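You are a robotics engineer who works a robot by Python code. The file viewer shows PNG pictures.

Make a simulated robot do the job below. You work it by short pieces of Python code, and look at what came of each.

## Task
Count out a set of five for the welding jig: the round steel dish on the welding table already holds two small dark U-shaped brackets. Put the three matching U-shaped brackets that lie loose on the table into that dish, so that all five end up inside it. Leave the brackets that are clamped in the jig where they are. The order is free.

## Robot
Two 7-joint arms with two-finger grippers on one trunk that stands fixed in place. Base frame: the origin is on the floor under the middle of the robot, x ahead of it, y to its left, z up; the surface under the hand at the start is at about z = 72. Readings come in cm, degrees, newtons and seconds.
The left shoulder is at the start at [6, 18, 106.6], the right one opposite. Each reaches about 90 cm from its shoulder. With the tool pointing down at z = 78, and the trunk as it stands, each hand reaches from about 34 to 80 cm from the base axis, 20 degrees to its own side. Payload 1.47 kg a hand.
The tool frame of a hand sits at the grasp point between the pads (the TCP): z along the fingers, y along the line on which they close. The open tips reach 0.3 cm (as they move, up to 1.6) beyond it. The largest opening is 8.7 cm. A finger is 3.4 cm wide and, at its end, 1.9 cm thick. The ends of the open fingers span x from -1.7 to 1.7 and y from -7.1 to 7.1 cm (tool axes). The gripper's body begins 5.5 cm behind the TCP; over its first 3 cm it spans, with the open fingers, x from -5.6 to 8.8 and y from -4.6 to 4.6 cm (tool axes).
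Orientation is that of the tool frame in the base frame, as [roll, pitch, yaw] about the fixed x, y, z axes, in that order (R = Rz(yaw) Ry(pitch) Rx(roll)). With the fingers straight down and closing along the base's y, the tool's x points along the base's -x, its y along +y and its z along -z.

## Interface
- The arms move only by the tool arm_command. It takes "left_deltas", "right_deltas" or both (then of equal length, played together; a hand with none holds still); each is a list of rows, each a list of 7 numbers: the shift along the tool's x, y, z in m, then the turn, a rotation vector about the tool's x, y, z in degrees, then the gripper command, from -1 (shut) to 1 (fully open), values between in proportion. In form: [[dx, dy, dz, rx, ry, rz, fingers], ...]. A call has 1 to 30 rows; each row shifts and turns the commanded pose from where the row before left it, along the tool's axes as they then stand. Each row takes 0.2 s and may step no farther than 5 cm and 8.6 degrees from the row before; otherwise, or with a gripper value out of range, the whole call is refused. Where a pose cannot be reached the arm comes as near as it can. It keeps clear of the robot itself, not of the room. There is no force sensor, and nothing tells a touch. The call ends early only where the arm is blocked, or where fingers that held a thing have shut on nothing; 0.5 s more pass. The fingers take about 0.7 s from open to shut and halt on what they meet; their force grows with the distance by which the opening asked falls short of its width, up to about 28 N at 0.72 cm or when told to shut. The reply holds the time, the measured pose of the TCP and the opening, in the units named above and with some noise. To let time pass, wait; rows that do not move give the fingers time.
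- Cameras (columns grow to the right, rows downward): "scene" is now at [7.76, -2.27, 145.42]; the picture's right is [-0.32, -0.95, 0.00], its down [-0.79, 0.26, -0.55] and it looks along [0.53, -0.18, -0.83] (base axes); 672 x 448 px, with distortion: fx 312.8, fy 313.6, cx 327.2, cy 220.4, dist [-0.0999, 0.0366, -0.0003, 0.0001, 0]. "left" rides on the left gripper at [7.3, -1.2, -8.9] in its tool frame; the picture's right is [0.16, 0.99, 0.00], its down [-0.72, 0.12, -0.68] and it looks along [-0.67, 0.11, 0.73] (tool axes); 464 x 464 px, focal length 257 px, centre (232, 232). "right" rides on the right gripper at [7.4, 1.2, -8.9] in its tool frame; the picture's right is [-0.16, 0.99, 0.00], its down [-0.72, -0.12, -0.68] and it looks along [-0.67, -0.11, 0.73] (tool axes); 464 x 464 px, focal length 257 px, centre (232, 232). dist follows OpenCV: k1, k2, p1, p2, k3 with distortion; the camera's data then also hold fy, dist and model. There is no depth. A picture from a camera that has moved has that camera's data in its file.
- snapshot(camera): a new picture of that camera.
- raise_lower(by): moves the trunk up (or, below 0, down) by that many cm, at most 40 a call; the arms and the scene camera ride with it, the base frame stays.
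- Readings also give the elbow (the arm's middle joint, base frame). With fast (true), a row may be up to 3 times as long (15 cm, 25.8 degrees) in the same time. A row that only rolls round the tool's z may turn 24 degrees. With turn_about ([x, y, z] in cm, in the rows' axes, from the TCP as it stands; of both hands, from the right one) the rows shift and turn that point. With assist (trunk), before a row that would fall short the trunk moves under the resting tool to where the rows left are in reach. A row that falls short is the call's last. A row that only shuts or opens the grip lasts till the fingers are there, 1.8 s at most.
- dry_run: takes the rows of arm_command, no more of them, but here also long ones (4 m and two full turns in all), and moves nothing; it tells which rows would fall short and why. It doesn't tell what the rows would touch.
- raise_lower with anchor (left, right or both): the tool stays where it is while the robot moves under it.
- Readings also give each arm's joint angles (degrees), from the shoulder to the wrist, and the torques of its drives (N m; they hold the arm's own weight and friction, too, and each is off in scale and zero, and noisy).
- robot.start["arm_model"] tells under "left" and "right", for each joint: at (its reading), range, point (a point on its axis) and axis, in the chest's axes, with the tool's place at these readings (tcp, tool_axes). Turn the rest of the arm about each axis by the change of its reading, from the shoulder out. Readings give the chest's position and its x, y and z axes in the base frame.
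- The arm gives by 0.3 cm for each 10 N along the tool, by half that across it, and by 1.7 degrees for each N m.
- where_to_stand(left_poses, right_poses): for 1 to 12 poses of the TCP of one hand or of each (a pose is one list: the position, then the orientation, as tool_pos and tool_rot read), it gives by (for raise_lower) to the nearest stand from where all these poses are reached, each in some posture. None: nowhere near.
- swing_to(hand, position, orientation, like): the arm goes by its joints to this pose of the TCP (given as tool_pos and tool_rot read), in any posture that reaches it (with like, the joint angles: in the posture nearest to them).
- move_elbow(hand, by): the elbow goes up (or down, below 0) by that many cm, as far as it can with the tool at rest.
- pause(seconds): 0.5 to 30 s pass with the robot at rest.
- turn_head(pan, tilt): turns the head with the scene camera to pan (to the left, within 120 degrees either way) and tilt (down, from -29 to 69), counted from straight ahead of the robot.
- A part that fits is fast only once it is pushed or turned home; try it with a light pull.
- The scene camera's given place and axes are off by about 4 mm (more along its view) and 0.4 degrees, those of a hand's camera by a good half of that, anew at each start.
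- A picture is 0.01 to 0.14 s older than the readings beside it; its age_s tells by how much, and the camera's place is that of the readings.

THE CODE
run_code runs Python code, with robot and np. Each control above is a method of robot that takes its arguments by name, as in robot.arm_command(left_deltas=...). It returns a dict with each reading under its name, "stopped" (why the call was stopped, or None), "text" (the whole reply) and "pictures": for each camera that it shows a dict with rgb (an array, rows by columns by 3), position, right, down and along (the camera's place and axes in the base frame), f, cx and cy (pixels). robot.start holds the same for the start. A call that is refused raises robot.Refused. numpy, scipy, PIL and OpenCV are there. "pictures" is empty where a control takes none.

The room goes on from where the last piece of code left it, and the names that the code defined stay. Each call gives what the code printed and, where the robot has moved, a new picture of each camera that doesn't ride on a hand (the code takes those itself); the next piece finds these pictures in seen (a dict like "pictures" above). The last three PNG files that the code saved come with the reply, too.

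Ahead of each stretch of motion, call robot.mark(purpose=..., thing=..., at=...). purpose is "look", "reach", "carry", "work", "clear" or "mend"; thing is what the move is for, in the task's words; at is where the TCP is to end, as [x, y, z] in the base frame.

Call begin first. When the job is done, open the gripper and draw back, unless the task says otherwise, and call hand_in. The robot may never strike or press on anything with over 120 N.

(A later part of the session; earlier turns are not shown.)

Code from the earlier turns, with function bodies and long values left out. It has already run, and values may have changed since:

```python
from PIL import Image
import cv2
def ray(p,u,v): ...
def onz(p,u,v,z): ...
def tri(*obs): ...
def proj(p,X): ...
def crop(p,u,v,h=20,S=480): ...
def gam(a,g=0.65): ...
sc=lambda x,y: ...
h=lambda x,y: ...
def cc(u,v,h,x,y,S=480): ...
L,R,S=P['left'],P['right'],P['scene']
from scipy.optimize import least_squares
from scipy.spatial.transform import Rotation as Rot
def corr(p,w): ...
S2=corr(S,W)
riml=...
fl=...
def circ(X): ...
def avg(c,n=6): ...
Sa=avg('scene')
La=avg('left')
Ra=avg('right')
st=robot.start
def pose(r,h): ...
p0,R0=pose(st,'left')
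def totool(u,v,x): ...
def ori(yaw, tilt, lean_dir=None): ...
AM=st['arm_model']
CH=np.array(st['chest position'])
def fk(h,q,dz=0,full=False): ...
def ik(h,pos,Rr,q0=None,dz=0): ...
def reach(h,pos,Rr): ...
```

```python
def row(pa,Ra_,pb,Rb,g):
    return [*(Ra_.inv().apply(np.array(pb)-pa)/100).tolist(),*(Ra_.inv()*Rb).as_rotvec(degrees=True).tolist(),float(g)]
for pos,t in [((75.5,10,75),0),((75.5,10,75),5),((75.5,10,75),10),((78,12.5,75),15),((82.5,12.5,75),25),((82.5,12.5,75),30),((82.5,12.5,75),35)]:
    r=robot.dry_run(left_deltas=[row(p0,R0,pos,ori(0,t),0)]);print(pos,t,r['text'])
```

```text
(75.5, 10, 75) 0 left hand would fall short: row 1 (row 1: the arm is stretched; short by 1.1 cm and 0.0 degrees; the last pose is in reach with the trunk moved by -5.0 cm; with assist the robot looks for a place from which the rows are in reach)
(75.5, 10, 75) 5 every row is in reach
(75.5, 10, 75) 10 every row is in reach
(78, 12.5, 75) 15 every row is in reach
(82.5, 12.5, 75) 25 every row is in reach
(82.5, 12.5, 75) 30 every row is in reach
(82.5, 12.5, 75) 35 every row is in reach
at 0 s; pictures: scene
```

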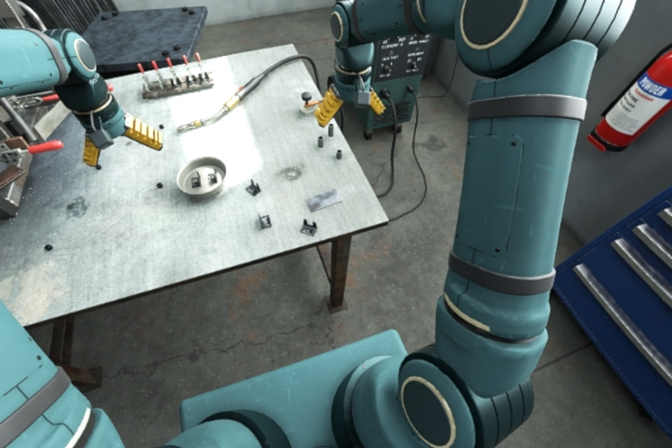

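```python
def onplane(p,u,v,X0,n):
    o,d=ray(p,u,v);return o+d*((np.array(X0)-o)@n)/(d@n)
for b in [(440,105),(422,175),(365,338),(348,395),(322,178),(280,312),(415,98),(400,175)]:
    print(b,onplane(Ra,*cc(426,37,30,*b),[0,-0.8,0],np.array([0,1,0])))
for a in [(628,708),(635,575)]: print(onplane(La,*cc(168,177,55,*a,S=1100),[0,13.6,0],np.array([0,1,0])), onz(La,*cc(168,177,55,*a,S=1100),74.9))
for a in [(435,523),(738,572)]: print([onz(La,*cc(168,177,55,*a,S=1100),z) for z in (72.3,72.8,73.3)])
import time
DC=np.array([79.5,12.5]);HF=2.8
def rz(a):
    c,s=np.cos(np.radians(a)),np.sin(np.radians(a));return np.array([[c,-s,0],[s,c,0],[0,0,1]])
def sdbox(Pn,c,hs):
    q=np.abs(Pn-c)-hs;return np.linalg.norm(np.maximum(q,0),axis=-1)+np.minimum(q.max(-1),0)
# local: flange along x at y=0, base toward +y ; z from the dish floor
flp=np.array([[s*(x-0.11*z*(x>1.5)),0,z] for s in(-1,1) for x in(0.8,1.3,2.05) for z in(0,.7,1.4,2.1,2.8)]+[[0,0,1]])
bsp=np.array([[x,y,0] for x in np.linspace(-2.05,2.05,7) for y in(-.15,2.6)]+[[x,y,0] for x in(-2.05,2.05) for y in(.5,1.2,1.9)])
fgp=np.array([[x,y,z] for x in(-1.7,1.7) for y in(-2.7,2.7) for z in(0,.5,1,1.5,2,2.5)])
EX=[(79.47,8.45,-3),(79.66,13.62,-3)]
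def wall(Pw):
    r=np.hypot(Pw[:,0]-DC[0],Pw[:,1]-DC[1]);d=6.6+0.8*np.minimum(Pw[:,2],3.1)/3.1-r
    return np.maximum(d,Pw[:,2]-3.2).min()
def clear(pl,others,hdrop,depth=1.3,verbose=False):
    x,y,th,off,t=pl;M=rz(th);c=np.array([x,y,0])
    ct,s_=np.cos(np.radians(t)),np.sin(np.radians(t))
    F=M@np.array([[ct,0,-s_],[0,1,0],[s_,0,ct]]) # finger frame, z up along the finger
    tip=c+M@np.array([off,0,HF-depth+hdrop])
    B=bsp@M.T+c;Fl=flp@M.T+c
    out={'bw':wall(B)+0.15,'fw':wall(fgp@F.T+tip)}
    for i,(ox,oy,ot) in enumerate(others):
        Mo=rz(ot);co=np.array([ox,oy,0]);Fo=flp@Mo.T+co;Bo=bsp@Mo.T+co
        out['ff%d'%i]=sdbox((Fo-tip)@F,[0,0,3],[1.7,2.7,3]).min()-.1
        out['bb%d'%i]=min(sdbox(((B-co)@Mo)[:,:2],[0,1.225],[2.05,1.375]).min(),sdbox(((Bo-c)@M)[:,:2],[0,1.225],[2.05,1.375]).min())
    wr=tip+F[:,2]*20.8;out['reach']=(72.0-np.hypot(wr[0]-5.9,wr[1]-18))+0.3
    return out if verbose else min(out.values())
rng=np.random.default_rng(0)
from scipy.optimize import minimize
t0=time.time();res=[]
for k in range(70):
    a=rng.uniform(0,6.28);x0=[*(DC+3.5*np.array([np.cos(a),np.sin(a)])),rng.uniform(-180,180),0,rng.uniform(-30,30)]
    s=minimize(lambda v:-clear(v*[1,1,20,1,20],EX,.3)+max(0,abs(v[3])-.7)*3+max(0,abs(v[4])-1.6)*3,np.array(x0)/[1,1,20,1,20],method='Nelder-Mead',options=dict(maxfev=400,initial_simplex=np.array(x0)/[1,1,20,1,20]+np.vstack([np.zeros(5),np.eye(5)])))
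    res.append((-s.fun,s.x*[1,1,20,1,20]))
    if time.time()-t0>40:break
for f,x in sorted(res,key=lambda a:-a[0])[:30]:print(round(f,2),x)
```

```text
(440, 105) [57.47 -0.8  74.6 ]
(422, 175) [58.22 -0.8  74.7 ]
(365, 338) [60.11 -0.8  74.61]
(348, 395) [60.8  -0.8  74.64]
(322, 178) [58.43 -0.8  72.46]
(280, 312) [60.06 -0.8  72.42]
(415, 98) [57.43 -0.8  74.02]
(400, 175) [58.26 -0.8  74.23]
[81.57 13.6  74.71] [81.43 13.63 74.9 ]
[79.27 13.6  74.12] [78.77 13.72 74.9 ]
[array([79.93,  9.9 , 72.3 ]), array([79.62, 10.01, 72.8 ]), array([79.31, 10.13, 73.3 ])]
[array([80.09, 15.12, 72.3 ]), array([79.77, 15.17, 72.8 ]), array([79.46, 15.22, 73.3 ])]
0.72 [76.69 11.93 88.24 -0.7   4.99]
0.71 [76.7  11.89 88.23 -0.66  4.85]
0.69 [76.71 11.97 88.06 -0.7   7.76]
0.66 [76.62 11.85 91.64 -0.7   8.67]
0.38 [ 76.15  13.73 152.74   0.69   4.16]
0.38 [ 76.11  13.72 153.95   0.6   -8.71]
0.37 [ 76.11  13.71 153.88   0.61  -4.21]
0.37 [ 76.21  13.74 151.54   0.65 -14.6 ]
0.36 [ 76.01  13.69 157.29   0.23 -21.41]
0.34 [76.08 11.27 26.16  0.2  10.86]
0.34 [76.13 11.29 28.26  0.19 31.99]
0.34 [75.95 11.25 21.06 -0.05 27.83]
0.25 [  75.19   13.81 -176.64   -0.55    4.27]
0.24 [ 82.86  10.95 -33.06   0.13  26.05]
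0.23 [ 83.01  10.91 -26.96   0.54  32.  ]
0.21 [ 75.25  11.13 -10.42   0.7   -4.59]
0.21 [ 82.96  11.02 -30.02   0.54  25.68]
0.21 [75.24 11.11 -9.69  0.7  -4.74]
0.2 [ 75.31  13.4  196.96  -0.7  -21.46]
0.2 [ 77.32  14.88  87.     0.63 -20.14]
0.2 [ 83.32  13.43 194.9   -0.61 -18.38]
0.18 [ 75.3   11.66 -28.07   0.7   -5.28]
0.18 [83.93 11.44 29.62 -0.7  30.62]
0.14 [ 83.9   13.44 178.71  -0.14 -25.88]
0.13 [ 75.3   11.96 -41.06   0.7   -6.54]
0.12 [  75.41   13.06 -150.56   -0.45    6.97]
0.1 [ 83.55  13.15 188.06  -0.7  -30.07]
0.08 [ 81.89  10.98 -66.11   0.1   27.  ]
0.05 [84.08 11.8   5.62  0.12 27.87]
0.0 [  82.87   11.28 -124.39    0.61  -31.72]
at 0 s; pictures: none, as the robot has not moved
```

```python
from scipy.optimize import differential_evolution as de
bsp=np.array([[x,y,0] for x in np.linspace(-2.05,2.05,9) for y in(-.15,2.6)]+[[x,y,0] for x in(-2.05,2.05) for y in(.3,.75,1.2,1.65,2.1)])
def clear2(pl,others,hdrop,depth=1.2,verbose=False,ov=0.5):
    x,y,th,off,t=pl;M=rz(th);c=np.array([x,y,0])
    ct,s_=np.cos(np.radians(t)),np.sin(np.radians(t))
    F=M@np.array([[ct,0,-s_],[0,1,0],[s_,0,ct]])
    tip=c+M@np.array([off,0,HF-depth+hdrop])
    B=bsp@M.T+c
    out={'bw':wall(B)+0.15,'fw':wall(fgp@F.T+tip)}
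    for i,(ox,oy,ot) in enumerate(others):
        Mo=rz(ot);co=np.array([ox,oy,0]);Fo=flp@Mo.T+co;Bo=bsp@Mo.T+co
        out['ff%d'%i]=sdbox((Fo-tip)@F,[0,0,3],[1.7,2.7,3]).min()-.1
        Bl=((B-co)@Mo)[:,:2]
        out['bb%d'%i]=ov+min(sdbox(Bl,[0,1.225],[2.05,1.375]).min(),sdbox(((Bo-c)@M)[:,:2],[0,1.225],[2.05,1.375]).min())
        out['bf%d'%i]=min(sdbox(Bl,[0,0],[2.05,.15]).min(),sdbox(((Fo-c)@M)[:,:2],[0,1.225],[2.05,1.375]).min())
        if i<2: out['bn%d'%i]=np.linalg.norm(Bl-[0,1.55],axis=1).min()-.8
    wr=tip+F[:,2]*20.8;out['reach']=(71.0-np.hypot(wr[0]-5.9,wr[1]-18))+2.5
    return out if verbose else min(out.values())
sc_=np.array([1,1,20,1,20]*2)
def obj(v,hd):
    w=v*sc_;a,b=w[:5],w[5:]
    o=list(clear2(a,EX,hd,verbose=True).values())+list(clear2(b,EX+[tuple(a[:3])],hd,verbose=True).values())
    return np.array(o)
def solve(x0,f,n,lo,hi):
    s=minimize(lambda v:-v[-1],np.r_[x0,-1],method='SLSQP',constraints=dict(type='ineq',fun=lambda v:f(v[:-1])-v[-1]),bounds=list(zip(lo,hi))+[(-5,2)],options=dict(maxiter=25,eps=1e-3))
    return f(s.x[:-1]).min(),s.x[:-1]
lo=np.array([72,5,-360,-.6,-30]*2)/sc_;hi=np.array([87,20,360,.6,30]*2)/sc_
t0=time.time();res=[]
while time.time()-t0<45:
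    x0=np.array([rng.uniform(75,77),rng.uniform(9,16),rng.uniform(-180,180),0,0,rng.uniform(75,77),rng.uniform(9,16),rng.uniform(-180,180),0,0])/sc_
    f,x=solve(x0,lambda v:obj(v,.4),10,lo,hi);res.append((f,x*sc_))
print(len(res))
for f,x in sorted(res,key=lambda a:-a[0])[:12]:print(round(f,2),x)
res2=[]
for k in range(25):
    x0=np.array([rng.uniform(82,84),rng.uniform(9,16),rng.uniform(-180,180),0,0])/sc_[:5]
    f,x=solve(x0,lambda v:np.array(list(clear2(v*sc_[:5],EX,.4,verbose=True).values())),5,lo[:5],hi[:5]);res2.append((f,x*sc_[:5]))
for f,x in sorted(res2,key=lambda a:-a[0])[:12]:print(round(f,2),x)
```

```text
266
0.19 [  75.5    14.67 -189.69   -0.44    5.43   77.32    9.94   80.16    0.59
  -29.38]
0.19 [ 77.3    9.98  81.04   0.6  -13.55  75.49  14.66 171.04  -0.47   2.19]
0.19 [ 76.91  14.66 109.93   0.6  -17.68  75.86  11.97 177.11   0.6  -17.68]
0.19 [ 76.92  14.66 109.8    0.6  -17.69  75.84  11.98 177.41   0.6  -12.9 ]
0.19 [ 75.54  14.73 167.86  -0.43   2.59  76.42  10.58 121.82  -0.27   1.48]
0.18 [ 77.35  14.96  86.99   0.6  -19.89  76.3   10.78 117.94  -0.29  10.86]
0.18 [ 77.    10.45  80.63   0.6   -2.46  77.35  14.96  86.99   0.6  -19.89]
0.17 [ 75.49  14.68 171.9   -0.48   5.41  77.26  10.05  83.26   0.6   -3.16]
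0.17 [ 77.32   9.92  80.98   0.6  -20.29  75.46  12.19   2.67  -0.11  28.87]
0.16 [ 76.42  10.54 121.96   0.03   0.63  75.76  15.11 160.64  -0.39   1.62]
0.16 [ 76.39  13.65  41.94  -0.6   25.77  76.54  10.59 118.95  -0.21   2.67]
0.14 [ 76.39  13.69  41.01  -0.6   24.38  76.45  10.65 127.47  -0.45   2.89]
0.35 [ 83.29  13.07 187.38  -0.6  -14.15]
0.35 [  83.29   13.07 -172.62   -0.6   -14.15]
0.31 [83.64 11.16 28.07 -0.6  29.24]
0.3 [75.29 11.37  0.67  0.26  1.95]
0.28 [ 81.63  10.8  -72.06  -0.07  22.9 ]
0.28 [ 81.61  10.85 -72.06  -0.01  22.9 ]
0.28 [ 81.78  10.34 -72.07  -0.55  22.92]
0.26 [ 82.85  10.99 -32.23  -0.02  22.25]
0.26 [ 82.85  10.99 -32.23  -0.07  19.63]
0.26 [ 82.68  11.15 -41.94  -0.1   18.69]
0.24 [ 83.17  10.9  -20.59   0.41  13.72]
0.2 [  82.52   10.53 -124.06   -0.02  -24.21]
at 0 s; pictures: none, as the robot has not moved
```

```python
for hd in(1.45,):
    t0=time.time();res=[]
    while time.time()-t0<45:
        x0=np.array([rng.uniform(74,79),rng.uniform(7,14),rng.uniform(-180,180),0,0,rng.uniform(74,80),rng.uniform(12,18),rng.uniform(-180,180),0,0])/sc_
        def f_(v):
            w=v*sc_;a,b=w[:5],w[5:]
            o=list(clear2(a,EX,3,verbose=True).items())+list(clear2(b,EX+[tuple(a[:3])],3,verbose=True).items())
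            return np.array([x for k,x in o if k[0]=='b'])
        f,x=solve(x0,f_,10,lo,hi);res.append((f,x*sc_))
    for f,x in sorted(res,key=lambda a:-a[0])[:14]:print(round(f,2),x)
# top view of the dish
def top(p,c,z,half=9,s=55):
    g=np.linspace(half,-half,int(2*half*s));X,Y=np.meshgrid(g,g,indexing='ij')
    uv=proj(p,np.stack([c[0]+X.ravel(),c[1]+Y.ravel(),np.full(X.size,z)],1)).reshape(*X.shape,2).astype(np.float32)-.5
    return cv2.remap(p['rgb'],uv[...,0],uv[...,1],cv2.INTER_CUBIC)
Image.fromarray(top(La,DC,72.15)).save('a.png')
```

```text
0.43 [  74.29    9.89  -63.45    0.      0.     74.8    15.4  -112.5     0.
    0.  ]
0.43 [ 74.29   9.89 -63.45   0.     0.    77.07  14.46  67.52   0.     0.  ]
0.42 [ 74.29   9.89 -63.22   0.     0.    77.    14.45  65.06   0.     0.  ]
0.42 [77.26 10.32 75.24  0.    0.   77.19 14.5  75.24  0.    0.  ]
0.42 [  77.26   10.32   75.23    0.      0.     74.82   15.12 -104.77    0.
    0.  ]
0.42 [ 74.29   9.86 -63.11   0.     0.    77.18  14.49  74.66   0.     0.  ]
0.41 [ 74.29   9.85 -63.06   0.     0.    77.19  14.5   75.17   0.     0.  ]
0.41 [  74.29    9.85  -63.06    0.      0.     74.82   15.12 -104.82    0.
    0.  ]
0.41 [77.27 10.29 75.29  0.    0.   77.04 14.49 65.44  0.    0.  ]
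0.4 [77.27 10.27 75.34  0.    0.   76.93 14.48 61.72  0.    0.  ]
0.39 [ 74.23   9.98 -64.81   0.     0.    76.93  14.49  61.36   0.     0.  ]
0.39 [ 74.66  10.86 -95.85   0.     0.    76.98  14.53  61.82   0.     0.  ]
0.38 [ 75.39  10.44 -14.1    0.     0.    77.29  14.64  75.91   0.     0.  ]
0.38 [ 75.39  10.44 -14.09   0.     0.    77.29  14.64  75.91   0.     0.  ]
at 0 s; pictures: a.png
```

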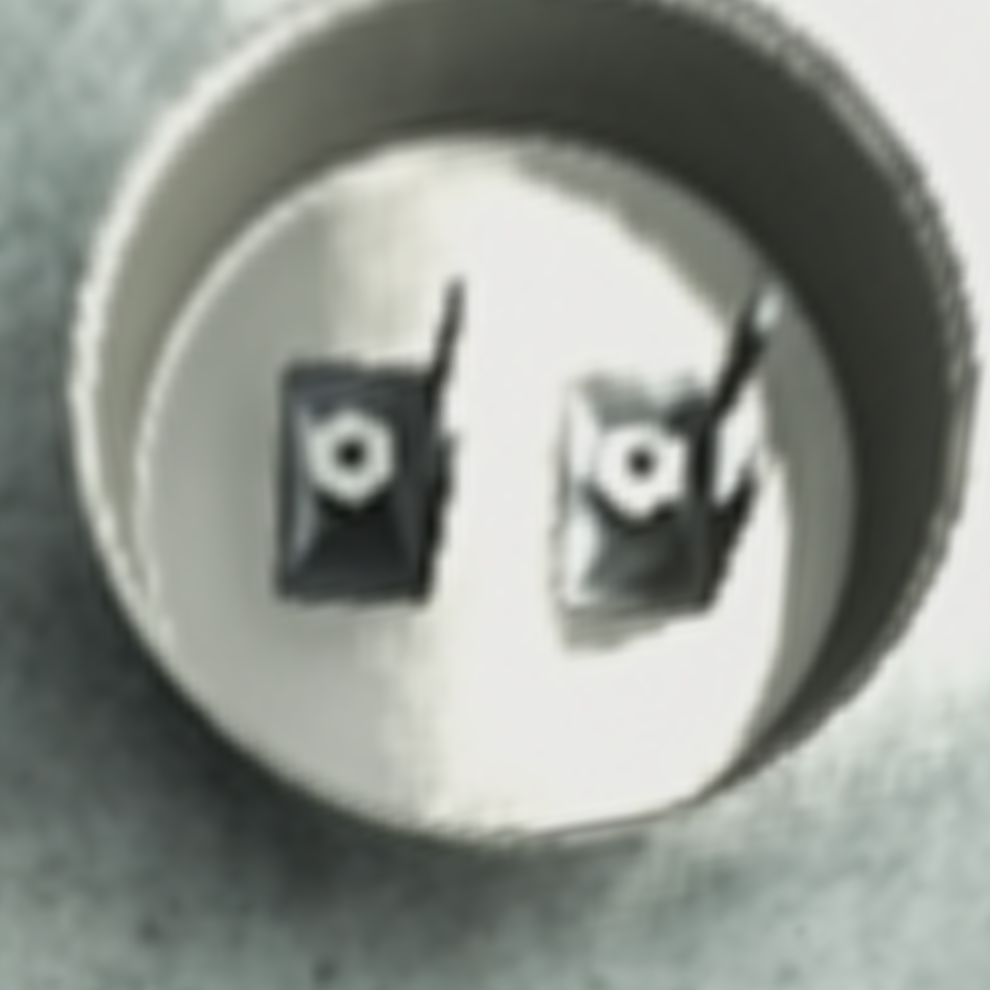

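```python
from scipy.spatial.transform import Slerp
from math import comb
cur=dict(p=p0.copy(),R=R0,g=1.0)
G=lambda w:float(np.clip(w/8.7*2-1,-1,1))
def plan(p1,R1=None,g=None,via=(),step=4.0,rot=(0,1),gr=(0,1),nmin=2,start=None):
    c=start or cur;R1=c['R'] if R1 is None else R1;g=c['g'] if g is None else g
    C=np.array([c['p'],*via,p1],float);k=len(C)-1;u=np.linspace(0,1,300)
    B=sum(comb(k,i)*(u**i*(1-u)**(k-i))[:,None]*C[i] for i in range(k+1))
    s=np.r_[0,np.cumsum(np.linalg.norm(np.diff(B,axis=0),axis=1)+1e-9)];s/=s[-1]
    sl=Slerp([0,1],Rot.concatenate([c['R'],R1]));fr=lambda e,w:float(np.clip((e-w[0])/(w[1]-w[0]),0,1))
    for n in range(nmin,31):
        v=np.minimum(np.minimum(np.arange(n)+1,n-np.arange(n)-.2),2.5);e=np.cumsum(v)/v.sum()
        rows=[];pa,Ra_=c['p'],c['R'];ps=[]
        for x in e:
            pb=np.array([np.interp(x,s,B[:,j]) for j in range(3)]);Rb=sl(fr(x,rot))
            rows.append(row(pa,Ra_,pb,Rb,c['g']+(g-c['g'])*fr(x,gr)));pa,Ra_=pb,Rb;ps.append(pb)
        a=np.array(rows)
        if np.linalg.norm(a[:,:3],axis=1).max()*100<=step and np.linalg.norm(a[:,3:6],axis=1).max()<=8.4:break
    return rows,dict(p=np.array(p1,float),R=R1,g=g),np.array(ps)
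def go(*a,**k):
    global cur,last
    rows,end,_=plan(*a,**k)
    d=robot.dry_run(left_deltas=rows)['text']
    if 'every row is in reach' not in d: raise RuntimeError(d)
    last=robot.arm_command(left_deltas=rows);cur=end
    p,Rm=pose(last,'left')
    print(len(rows),'rows',last['stopped'],'pos',p,'err',p-end['p'],(Rm*end['R'].inv()).as_rotvec(degrees=True),'open',last['left_opening'],'q',last['left_joint angles'],last['chest position'])
    if last['stopped']: raise RuntimeError(last['text'])
def grip(g):
    global last
    last=robot.arm_command(left_deltas=[[0,0,0,0,0,0,g]]);cur['g']=g;print(last['stopped'],last['left_opening'],last['left_tool_pos'])
robot.mark(purpose='reach',thing='loose U-shaped bracket (middle one)',at=[59.1,-0.85,75.0])
go([59.1,-0.85,79.5],ori(0,0),G(3.0),via=[[59.1,-0.85,90]],gr=(0.1,.8))
L1=avg('left');Image.fromarray(gam(L1['rgb'],.8)).resize((1392,1392),Image.BICUBIC).save('a.png')
```

```text
11 rows None pos [59.17 -0.96 79.56] err [ 0.07 -0.11  0.06] [ 0.1  0.  -0. ] open 3.22 q [-21.1, 64.3, -8.0, 84.1, -19.0, 39.6, 32.7] [2.88, -0.0, 106.63]
at 3 s; pictures: scene, a.png
```

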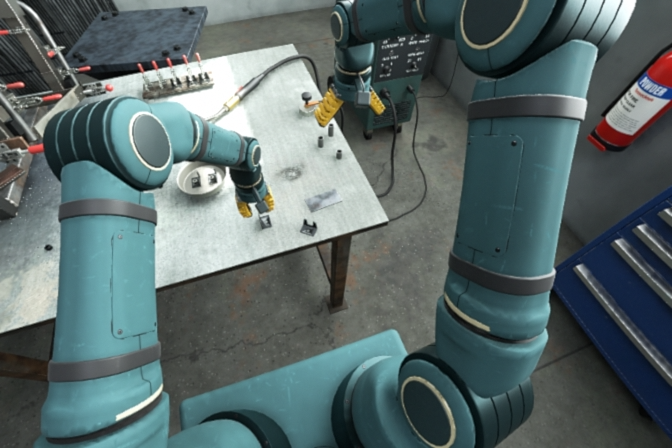

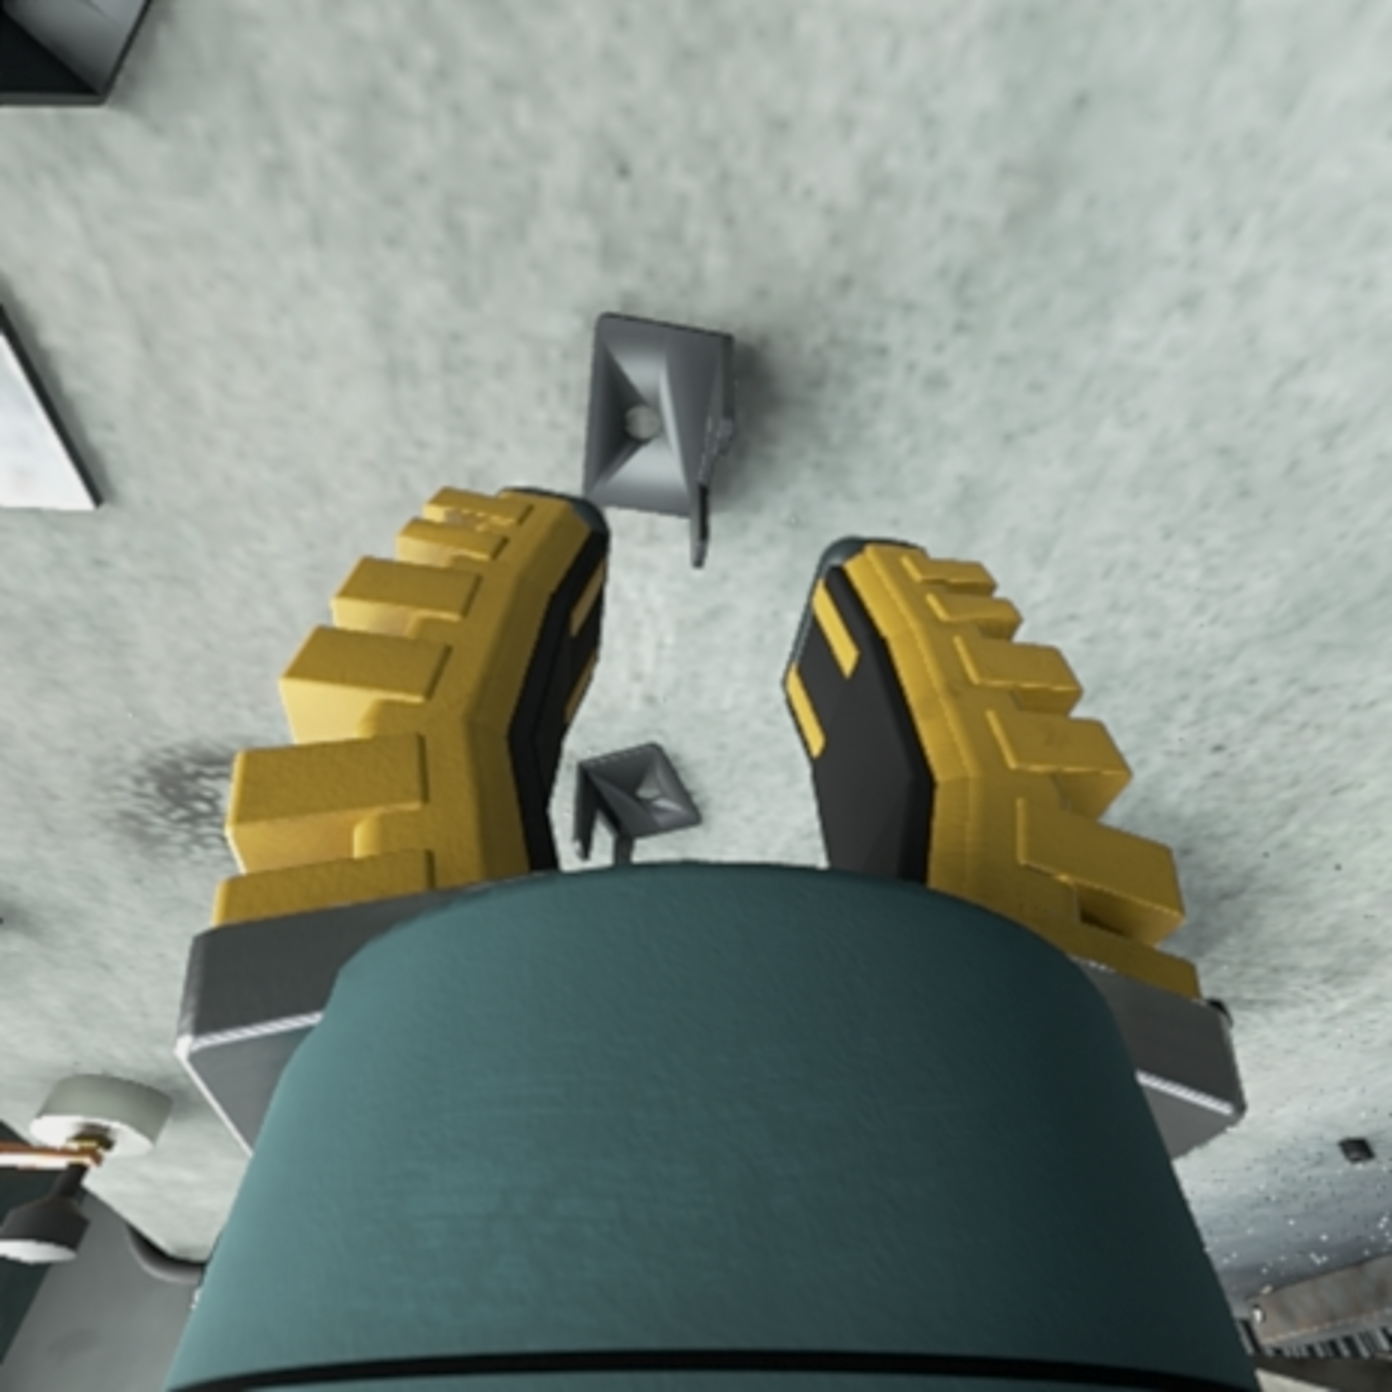

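```python
for a,b in [((600,313),(130,98)),((733,336),(323,58)),((642,422),(163,255)),((725,418),(440,105)),((699,566),(348,395))]:
    print(tri((L1,a[0]/3,a[1]/3),(Ra,*cc(426,37,30,*b))))
for a,b in [((658,743),(250,90)),((702,822),(412,310)),((579,762),(140,150))]:
    print('A',tri((L1,a[0]/3,a[1]/3),(La,*cc(76,113,30,*b))))
print('C',onz(L1,106/3,98/3,71.9),onz(L1,0,97/3,71.9),onz(L1,152/3,0,71.9))
p1,R1=pose(last,'left')
def tt(P_,u,v,x,pp=None):
    pp_,RR=pose(last,'left');o,d=ray(P_,u,v);o=RR.inv().apply(o-pp_);d=RR.inv().apply(d);return o+d*(x-o[0])/d[0]
for a in [(590,502),(520,487),(440,488),(425,508),(360,557),(315,628),(245,750),(845,538),(915,543),(985,563),(1060,648),(1100,722)]:
    print(a,tt(L1,a[0]/3,a[1]/3,1.65))
R1p=avg('right')
Image.fromarray(gam(crop(L1,220,147,55,990))).save('a.png')
Image.fromarray(R1p['rgb']).resize((928,928),Image.BICUBIC).save('b.png')
```

```text
(array([57.16, -3.22, 71.21]), [np.float64(0.05), np.float64(0.05)])
(array([57.21, -0.37, 70.91]), [np.float64(0.0), np.float64(0.0)])
(array([59.28, -2.11, 71.21]), [np.float64(0.01), np.float64(0.01)])
(array([57.56, -0.6 , 74.34]), [np.float64(0.05), np.float64(0.05)])
(array([60.92, -0.55, 74.29]), [np.float64(0.03), np.float64(0.03)])
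A (array([68.79, -0.54, 72.22]), [np.float64(0.05), np.float64(0.05)])
A (array([72.33,  1.46, 72.2 ]), [np.float64(0.02), np.float64(0.02)])
A (array([70.23, -2.86, 72.01]), [np.float64(0.02), np.float64(0.02)])
C [ 54.8  -11.76  71.9 ] [ 55.07 -13.53  71.9 ] [ 53.36 -10.6   71.9 ]
(590, 502) [ 1.65 -1.76  1.23]
(520, 487) [ 1.65 -2.79  1.37]
(440, 488) [ 1.65 -3.85  1.02]
(425, 508) [ 1.65 -3.91  0.44]
(360, 557) [ 1.65 -4.35 -0.88]
(315, 628) [ 1.65 -4.38 -2.3 ]
(245, 750) [ 1.65 -4.36 -4.11]
(845, 538) [1.65 2.08 1.24]
(915, 543) [1.65 3.22 1.39]
(985, 563) [1.65 4.27 1.09]
(1060, 648) [ 1.65  4.77 -0.87]
(1100, 722) [ 1.65  4.76 -2.29]
at 3 s; pictures: a.png, b.png
```

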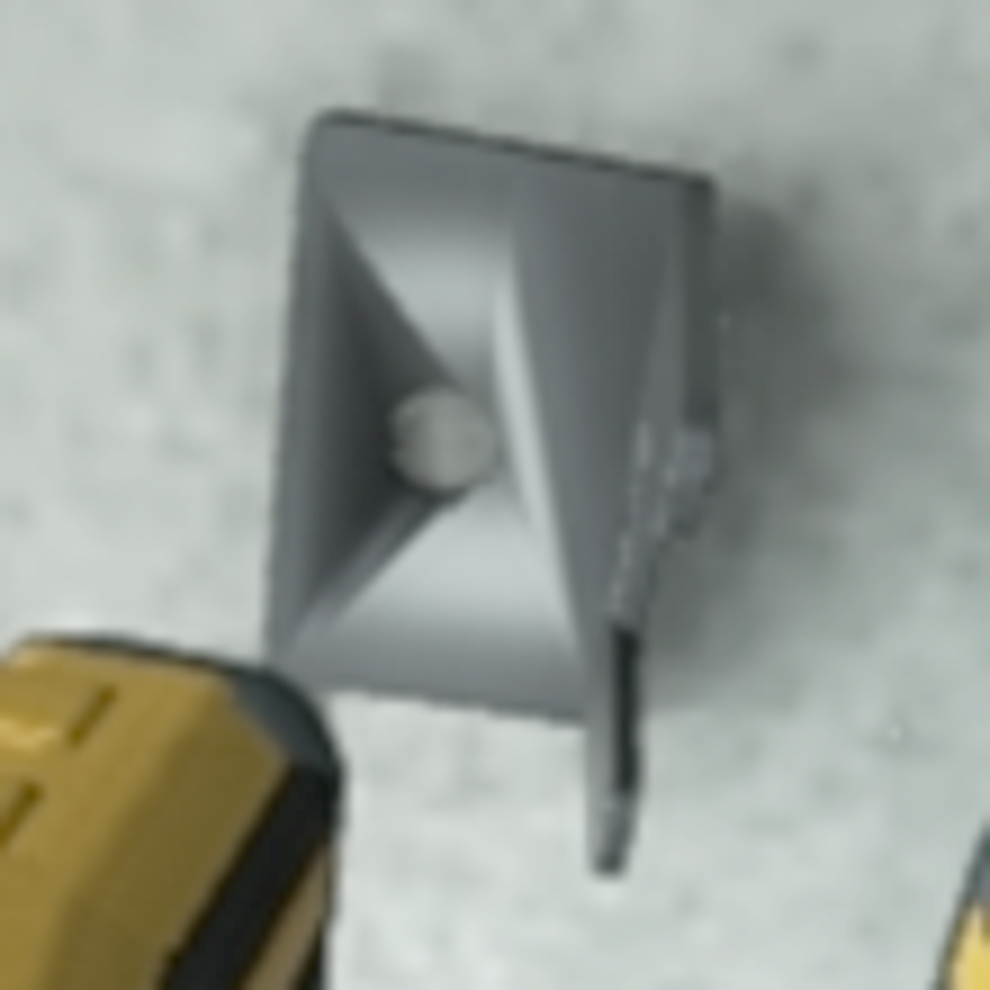

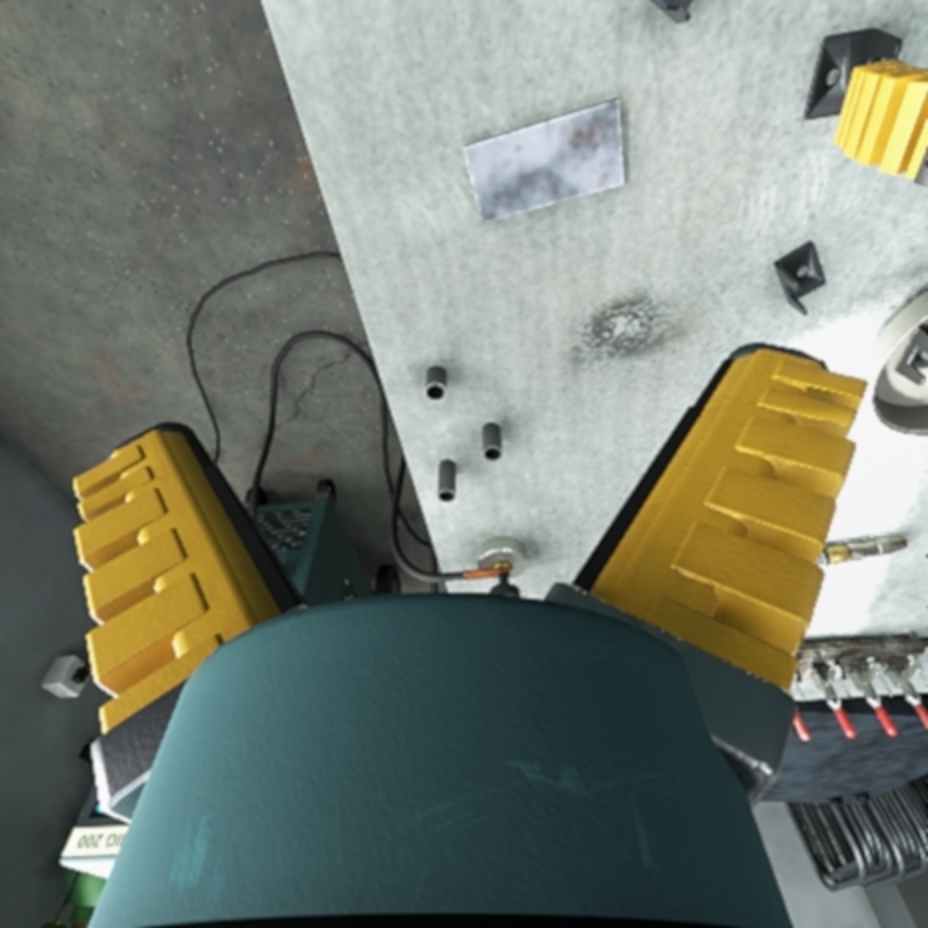

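```python
def camc(p,w):
    q=dict(p);A=np.stack([p['right'],p['down'],p['along']],1);B=A@Rot.from_rotvec(w[:3],degrees=True).as_matrix()
    q['right'],q['down'],q['along']=B.T;q['position']=p['position']+A@w[3:];return q
def rect(p,x0,x1,y0,y1,z,s=8):
    X,Y=np.meshgrid(np.arange(x0,x1,1/s),np.arange(y0,y1,1/s),indexing='ij')
    uv=proj(p,np.stack([X.ravel(),Y.ravel(),np.full(X.size,z)],1)).reshape(*X.shape,2).astype(np.float32)-.5
    return cv2.remap(p['rgb'],uv[...,0],uv[...,1],cv2.INTER_CUBIC)
def match(pa,pb,box=(48,95,-28,30),z=71.6,s=8,thr=.6):
    ims=[];ok=[]
    for p in(pa,pb):
        a=rect(p,*box,z,s).astype(np.float32);g=a.mean(2)
        ok.append((cv2.GaussianBlur(g,(0,0),2)>110)&(g<248)&(a.max(2)-a.min(2)<40))
        ims.append(cv2.GaussianBlur(g,(0,0),1.2)-cv2.GaussianBlur(g,(0,0),5))
    out=[];h=16;m=10
    for i in range(h+m,ims[0].shape[0]-h-m,20):
        for j in range(h+m,ims[0].shape[1]-h-m,20):
            if not(ok[0][i-h-4:i+h+4,j-h-4:j+h+4].all() and ok[1][i-h-m:i+h+m,j-h-m:j+h+m].all()):continue
            r=cv2.matchTemplate(ims[1][i-h-m:i+h+m,j-h-m:j+h+m],ims[0][i-h:i+h,j-h:j+h],cv2.TM_CCOEFF_NORMED)
            a,b=np.unravel_index(r.argmax(),r.shape)
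            if r.max()<thr or min(a,b)==0 or max(a,b)==2*m:continue
            da=a-m+.5*(r[a-1,b]-r[a+1,b])/(r[a-1,b]-2*r[a,b]+r[a+1,b]);db=b-m+.5*(r[a,b-1]-r[a,b+1])/(r[a,b-1]-2*r[a,b]+r[a,b+1])
            out.append((proj(pa,[box[0]+i/s,box[2]+j/s,z])[0],proj(pb,[box[0]+(i+da)/s,box[2]+(j+db)/s,z])[0]))
    return np.array(out)
views={'La':(La,0),'L1':(L1,0),'Ra':(Ra,1),'Sa':(Sa,2)}
MT={}
for a,b in[('La','L1'),('La','Ra'),('L1','Ra')]:
    MT[a,b]=match(views[a][0],views[b][0]);print(a,b,len(MT[a,b]))
def onzv(p,uv,z):
    d=p['along']+((uv[:,0]-p['cx'])/p['f'])[:,None]*p['right']+((uv[:,1]-p['cy'])/p['f'])[:,None]*p['down']
    return p['position']+d*((z-p['position'][2])/d[:,2])[:,None]
TP={'L1':pose(last,'left'),'La':(p0,R0)}
sym=[('L1',(440/3,488/3),(985/3,563/3)),('L1',(360/3,557/3),(1060/3,648/3)),('L1',(315/3,628/3),(1100/3,722/3))]
def toolpt(p,tp,uv,x=1.65):
    o,d=ray(p,*uv);o=tp[1].inv().apply(o-tp[0]);d=tp[1].inv().apply(d);return o+d*(x-o[0])/d[0]
print('cam in tool',[TP[k][1].inv().apply(views[k][0]['position']-TP[k][0]) for k in TP])
def resid(v):
    z=v[12];C={k:camc(p,v[6*i:6*i+6]) for k,(p,i) in views.items() if i<2};r=[v[:12]/.2]
    for (a,b),m in MT.items():
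        if len(m): r.append(((onzv(C[a],m[:,0],z)-onzv(C[b],m[:,1],z))[:,:2]/.06).ravel())
    for k,a,b in sym: r.append([(toolpt(C[k],TP[k],a)[1]+toolpt(C[k],TP[k],b)[1])/.15])
    return np.concatenate(r)
s=least_squares(resid,np.r_[np.zeros(12),71.6],loss='soft_l1');V=s.x;print(V,s.fun.std(),np.sqrt(np.diag(np.linalg.inv(s.jac.T@s.jac))))
cL1=camc(L1,V[:6]);cRa=camc(Ra,V[6:12]);cLa=camc(La,V[:6])
for a,b in [((600,313),(130,98)),((733,336),(323,58)),((642,422),(163,255)),((725,418),(440,105)),((699,566),(348,395))]:
    print(tri((cL1,a[0]/3,a[1]/3),(cRa,*cc(426,37,30,*b))))
for a,b in [((658,743),(250,90)),((702,822),(412,310)),((579,762),(140,150))]:
    print('A',tri((cL1,a[0]/3,a[1]/3),(cLa,*cc(76,113,30,*b))))
for a in [(590,502),(520,487),(440,488),(845,538),(915,543),(985,563)]: print(toolpt(cL1,TP['L1'],(a[0]/3,a[1]/3)))
```

```text
La L1 0
La Ra 7
L1 Ra 6
cam in tool [array([ 7.36, -1.12, -8.94]), array([ 7.22, -1.33, -8.95])]
[-0.08 -0.12  0.04 -0.17  0.01  0.01  0.08  0.16  0.06  0.13 -0.04 -0.04
 72.03] 0.32005741394807324 [0.11 0.13 0.09 0.05 0.16 0.16 0.17 0.2  0.15 0.16 0.16 0.16 0.18]
(array([56.96, -3.36, 72.04]), [np.float64(0.04), np.float64(0.04)])
(array([56.98, -0.66, 71.91]), [np.float64(0.0), np.float64(0.0)])
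(array([59.01, -2.3 , 72.06]), [np.float64(0.02), np.float64(0.02)])
(array([57.32, -0.87, 75.19]), [np.float64(0.02), np.float64(0.02)])
(array([60.59, -0.78, 75.02]), [np.float64(0.04), np.float64(0.04)])
A (array([68.85, -0.76, 72.26]), [np.float64(0.05), np.float64(0.05)])
A (array([72.4 ,  1.23, 72.24]), [np.float64(0.01), np.float64(0.01)])
A (array([70.28, -3.08, 72.05]), [np.float64(0.03), np.float64(0.03)])
[ 1.65 -1.94  1.12]
[ 1.65 -2.96  1.27]
[ 1.65 -4.01  0.92]
[1.65 1.86 1.12]
[1.65 2.98 1.27]
[1.65 4.02 0.97]
at 3 s; pictures: none, as the robot has not moved
```

```python
go([59.03,-0.82,75.1],ori(1,0),G(2.0),step=2.5)
grip(-1)
def cam(): 
    p=avg('left',4);return camc(p,V[:6])
L2=cam();T2=(cur['p'].copy(),cur['R'])
Image.fromarray(gam(crop(L2,232,215,110,1100),.8)).save('a.png')
cS=S2
for z in[72.2,72.35,72.5]:print('floor',z,circ(np.array([onz(cLa,*a,z) for a in fl])))
for z in [75,75.3,75.6]:print(z,circ(np.array([onz(cLa,*a,z) for a in riml])))
for q in [[(345,372),(525,392),(510,608),(350,590)],[(662,425),(828,450),(805,662),(645,640)]]:
    print([onz(cLa,*cc(168,177,55,*a,S=1100),72.45) for a in q])
```

```text
2 rows None pos [58.87 -1.   75.  ] err [-0.16 -0.18 -0.1 ] [ 0.2  0.2 -0.1] open 2.18 q [-20.1, 69.3, -8.8, 82.4, -19.0, 36.1, 33.5] [2.89, -0.0, 106.63]
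None 0.0 [59.0, -0.79, 75.23]
floor 72.2 (array([79.57, 12.24,  6.58]), np.float64(0.028))
floor 72.35 (array([79.48, 12.26,  6.55]), np.float64(0.028))
floor 72.5 (array([79.38, 12.29,  6.53]), np.float64(0.028))
75 (array([79.58, 12.33,  7.62]), np.float64(0.107))
75.3 (array([79.38, 12.39,  7.56]), np.float64(0.106))
75.6 (array([79.18, 12.44,  7.5 ]), np.float64(0.105))
[array([77.31,  8.32, 72.45]), array([77.22, 11.25, 72.45]), array([81.48, 10.91, 72.45]), array([81.55,  8.13, 72.45])]
[array([77.47, 13.51, 72.45]), array([77.5 , 16.29, 72.45]), array([81.8 , 16.14, 72.45]), array([81.78, 13.28, 72.45])]
at 4 s; pictures: scene, a.png
```

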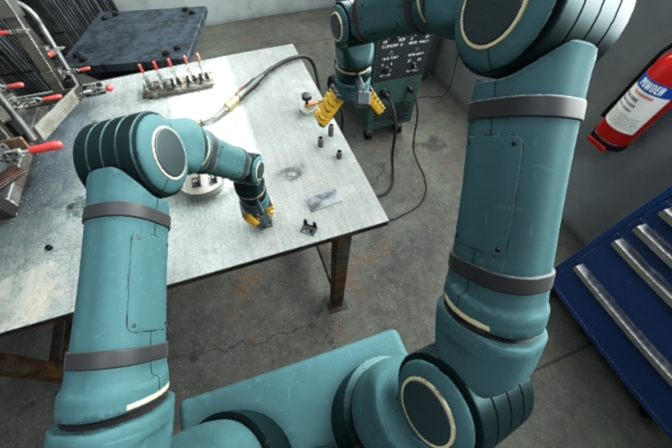

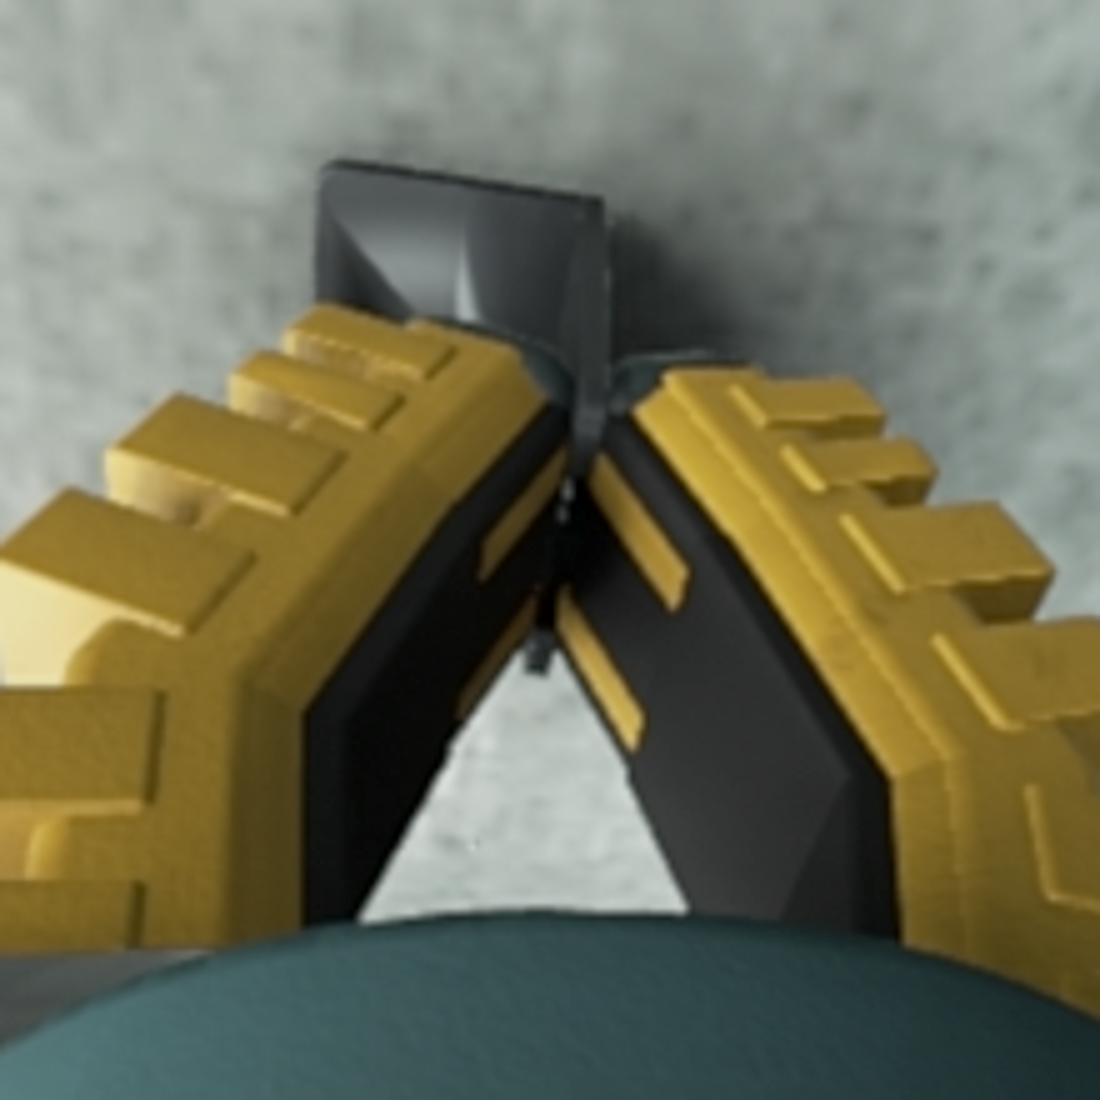

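```python
def camtool(p):
    # tool pose from camera pose is fixed: use nominal mount
    return None
CT=dict(position=np.array([7.27,-1.22,-8.94]),f=257.1,cx=232.,cy=232.)
for k in['right','down','along']:CT[k]=R0.inv().apply(La[k])
CT=camc(CT,V[:6])
def tp(u,v,x): return onplane(CT,u,v,[x,0,0],np.array([1,0,0]))
for a in [(570,385),(500,330),(410,320),(320,305),(285,330),(260,352),(178,393),(70,490),(612,375),(700,352),(765,372),(855,380),(920,442),(1003,505),(450,515),(720,530)]:
    print(a,tp(*cc(232,215,110,*a,S=1100),1.65))
for a in [(333,160),(603,198)]:print('base',tp(*cc(232,215,110,*a,S=1100),2.1))
for a in [(535,675),(585,445),(590,198)]:print('fl',onplane(CT,*cc(232,215,110,*a,S=1100),[0,0,0],np.array([0,1,0])))
print(tri((L2,*cc(232,215,110,333,160,S=1100)),(cL1,603/3,312/3)),tri((L2,*cc(232,215,110,535,675,S=1100)),(cL1,699/3,566/3)))
Rf=ori(88,21,-2)
foot=np.array([81.95,10.9,72.3+.45])
pf=foot-Rf.apply([0,0,3.1]);print(pf)
hv=pf+[0,0,3.6]
rows,end,ps=plan(hv,Rf,via=[cur['p']+[0,0,9],hv+[-6,-3,3.5]],rot=(0.08,.92))
r2,_,_=plan(pf,start=end)
print(ps,robot.dry_run(left_deltas=rows+r2)['text'],ik('left',pf,Rf))
```

```text
(570, 385) [ 1.65 -0.35  0.2 ]
(500, 330) [ 1.65 -0.95  0.92]
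(410, 320) [ 1.65 -1.72  0.88]
(320, 305) [ 1.65 -2.48  0.92]
(285, 330) [ 1.65 -2.71  0.44]
(260, 352) [ 1.65 -2.84  0.06]
(178, 393) [ 1.65 -3.33 -0.66]
(70, 490) [ 1.65 -3.77 -1.97]
(612, 375) [1.65 0.01 0.44]
(700, 352) [1.65 0.81 1.03]
(765, 372) [1.65 1.38 0.84]
(855, 380) [1.65 2.21 0.92]
(920, 442) [1.65 2.62 0.05]
(1003, 505) [ 1.65  3.14 -0.71]
(450, 515) [ 1.65 -1.23 -1.73]
(720, 530) [ 1.65  0.74 -1.51]
base [ 2.1  -2.63  2.79]
base [ 2.1  -0.08  2.86]
fl [-2.73  0.    1.25]
fl [0.47 0.   1.12]
fl [1.2  0.   4.87]
(array([56.59, -3.33, 72.97]), [np.float64(0.08), np.float64(0.08)]) (array([60.58, -0.86, 74.99]), [np.float64(0.06), np.float64(0.06)])
[80.84 10.94 75.64]
[[59.08 -0.79 75.96]
 [59.52 -0.55 77.6 ]
 [60.68  0.09 79.29]
 [62.27  0.97 80.45]
 [64.04  1.94 81.2 ]
 [65.89  2.95 81.64]
 [67.77  3.98 81.87]
 [69.66  5.01 81.92]
 [71.56  6.04 81.82]
 [73.45  7.06 81.6 ]
 [75.32  8.06 81.25]
 [77.18  9.05 80.77]
 [79.01 10.   80.13]
 [80.29 10.66 79.55]
 [80.84 10.94 79.24]] every row is in reach (array([ -6.15,  88.76, -18.62,  29.25,  -3.64,  43.08,  95.39]), np.float64(0.0007655381753858449))
at 4 s; pictures: scene
```

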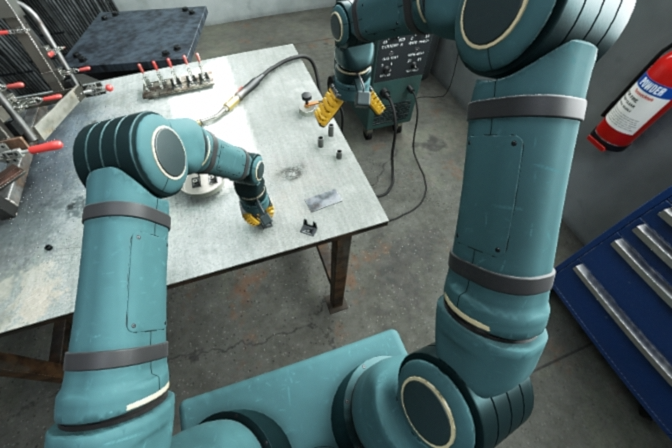

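```python
Rf=ori(88,22,-2);pf=foot-Rf.apply([0,0,3.0]);hv=pf+[0,0,3.6]
robot.mark(purpose='carry',thing='loose U-shaped bracket into the steel dish',at=pf.round(1).tolist())
go(hv,Rf,via=[cur['p']+[0,0,9],hv+[-6,-3,3.5]],rot=(0.08,.92))
L3=cam();Image.fromarray(gam(L3['rgb'],.9)).resize((1392,1392),Image.BICUBIC).save('a.png')
R3=camc(avg('right',4),V[6:12]);Image.fromarray(crop(R3,394,190,70,840)).save('b.png')
```

```text
15 rows None pos [80.82 11.07 79.23] err [-0.01  0.13  0.1 ] [ 0.   0.1 -0.2] open 0.0 q [-11.0, 83.1, -27.3, 38.2, 7.7, 40.4, 91.0] [2.89, -0.0, 106.63]
at 8 s; pictures: scene, a.png, b.png
```

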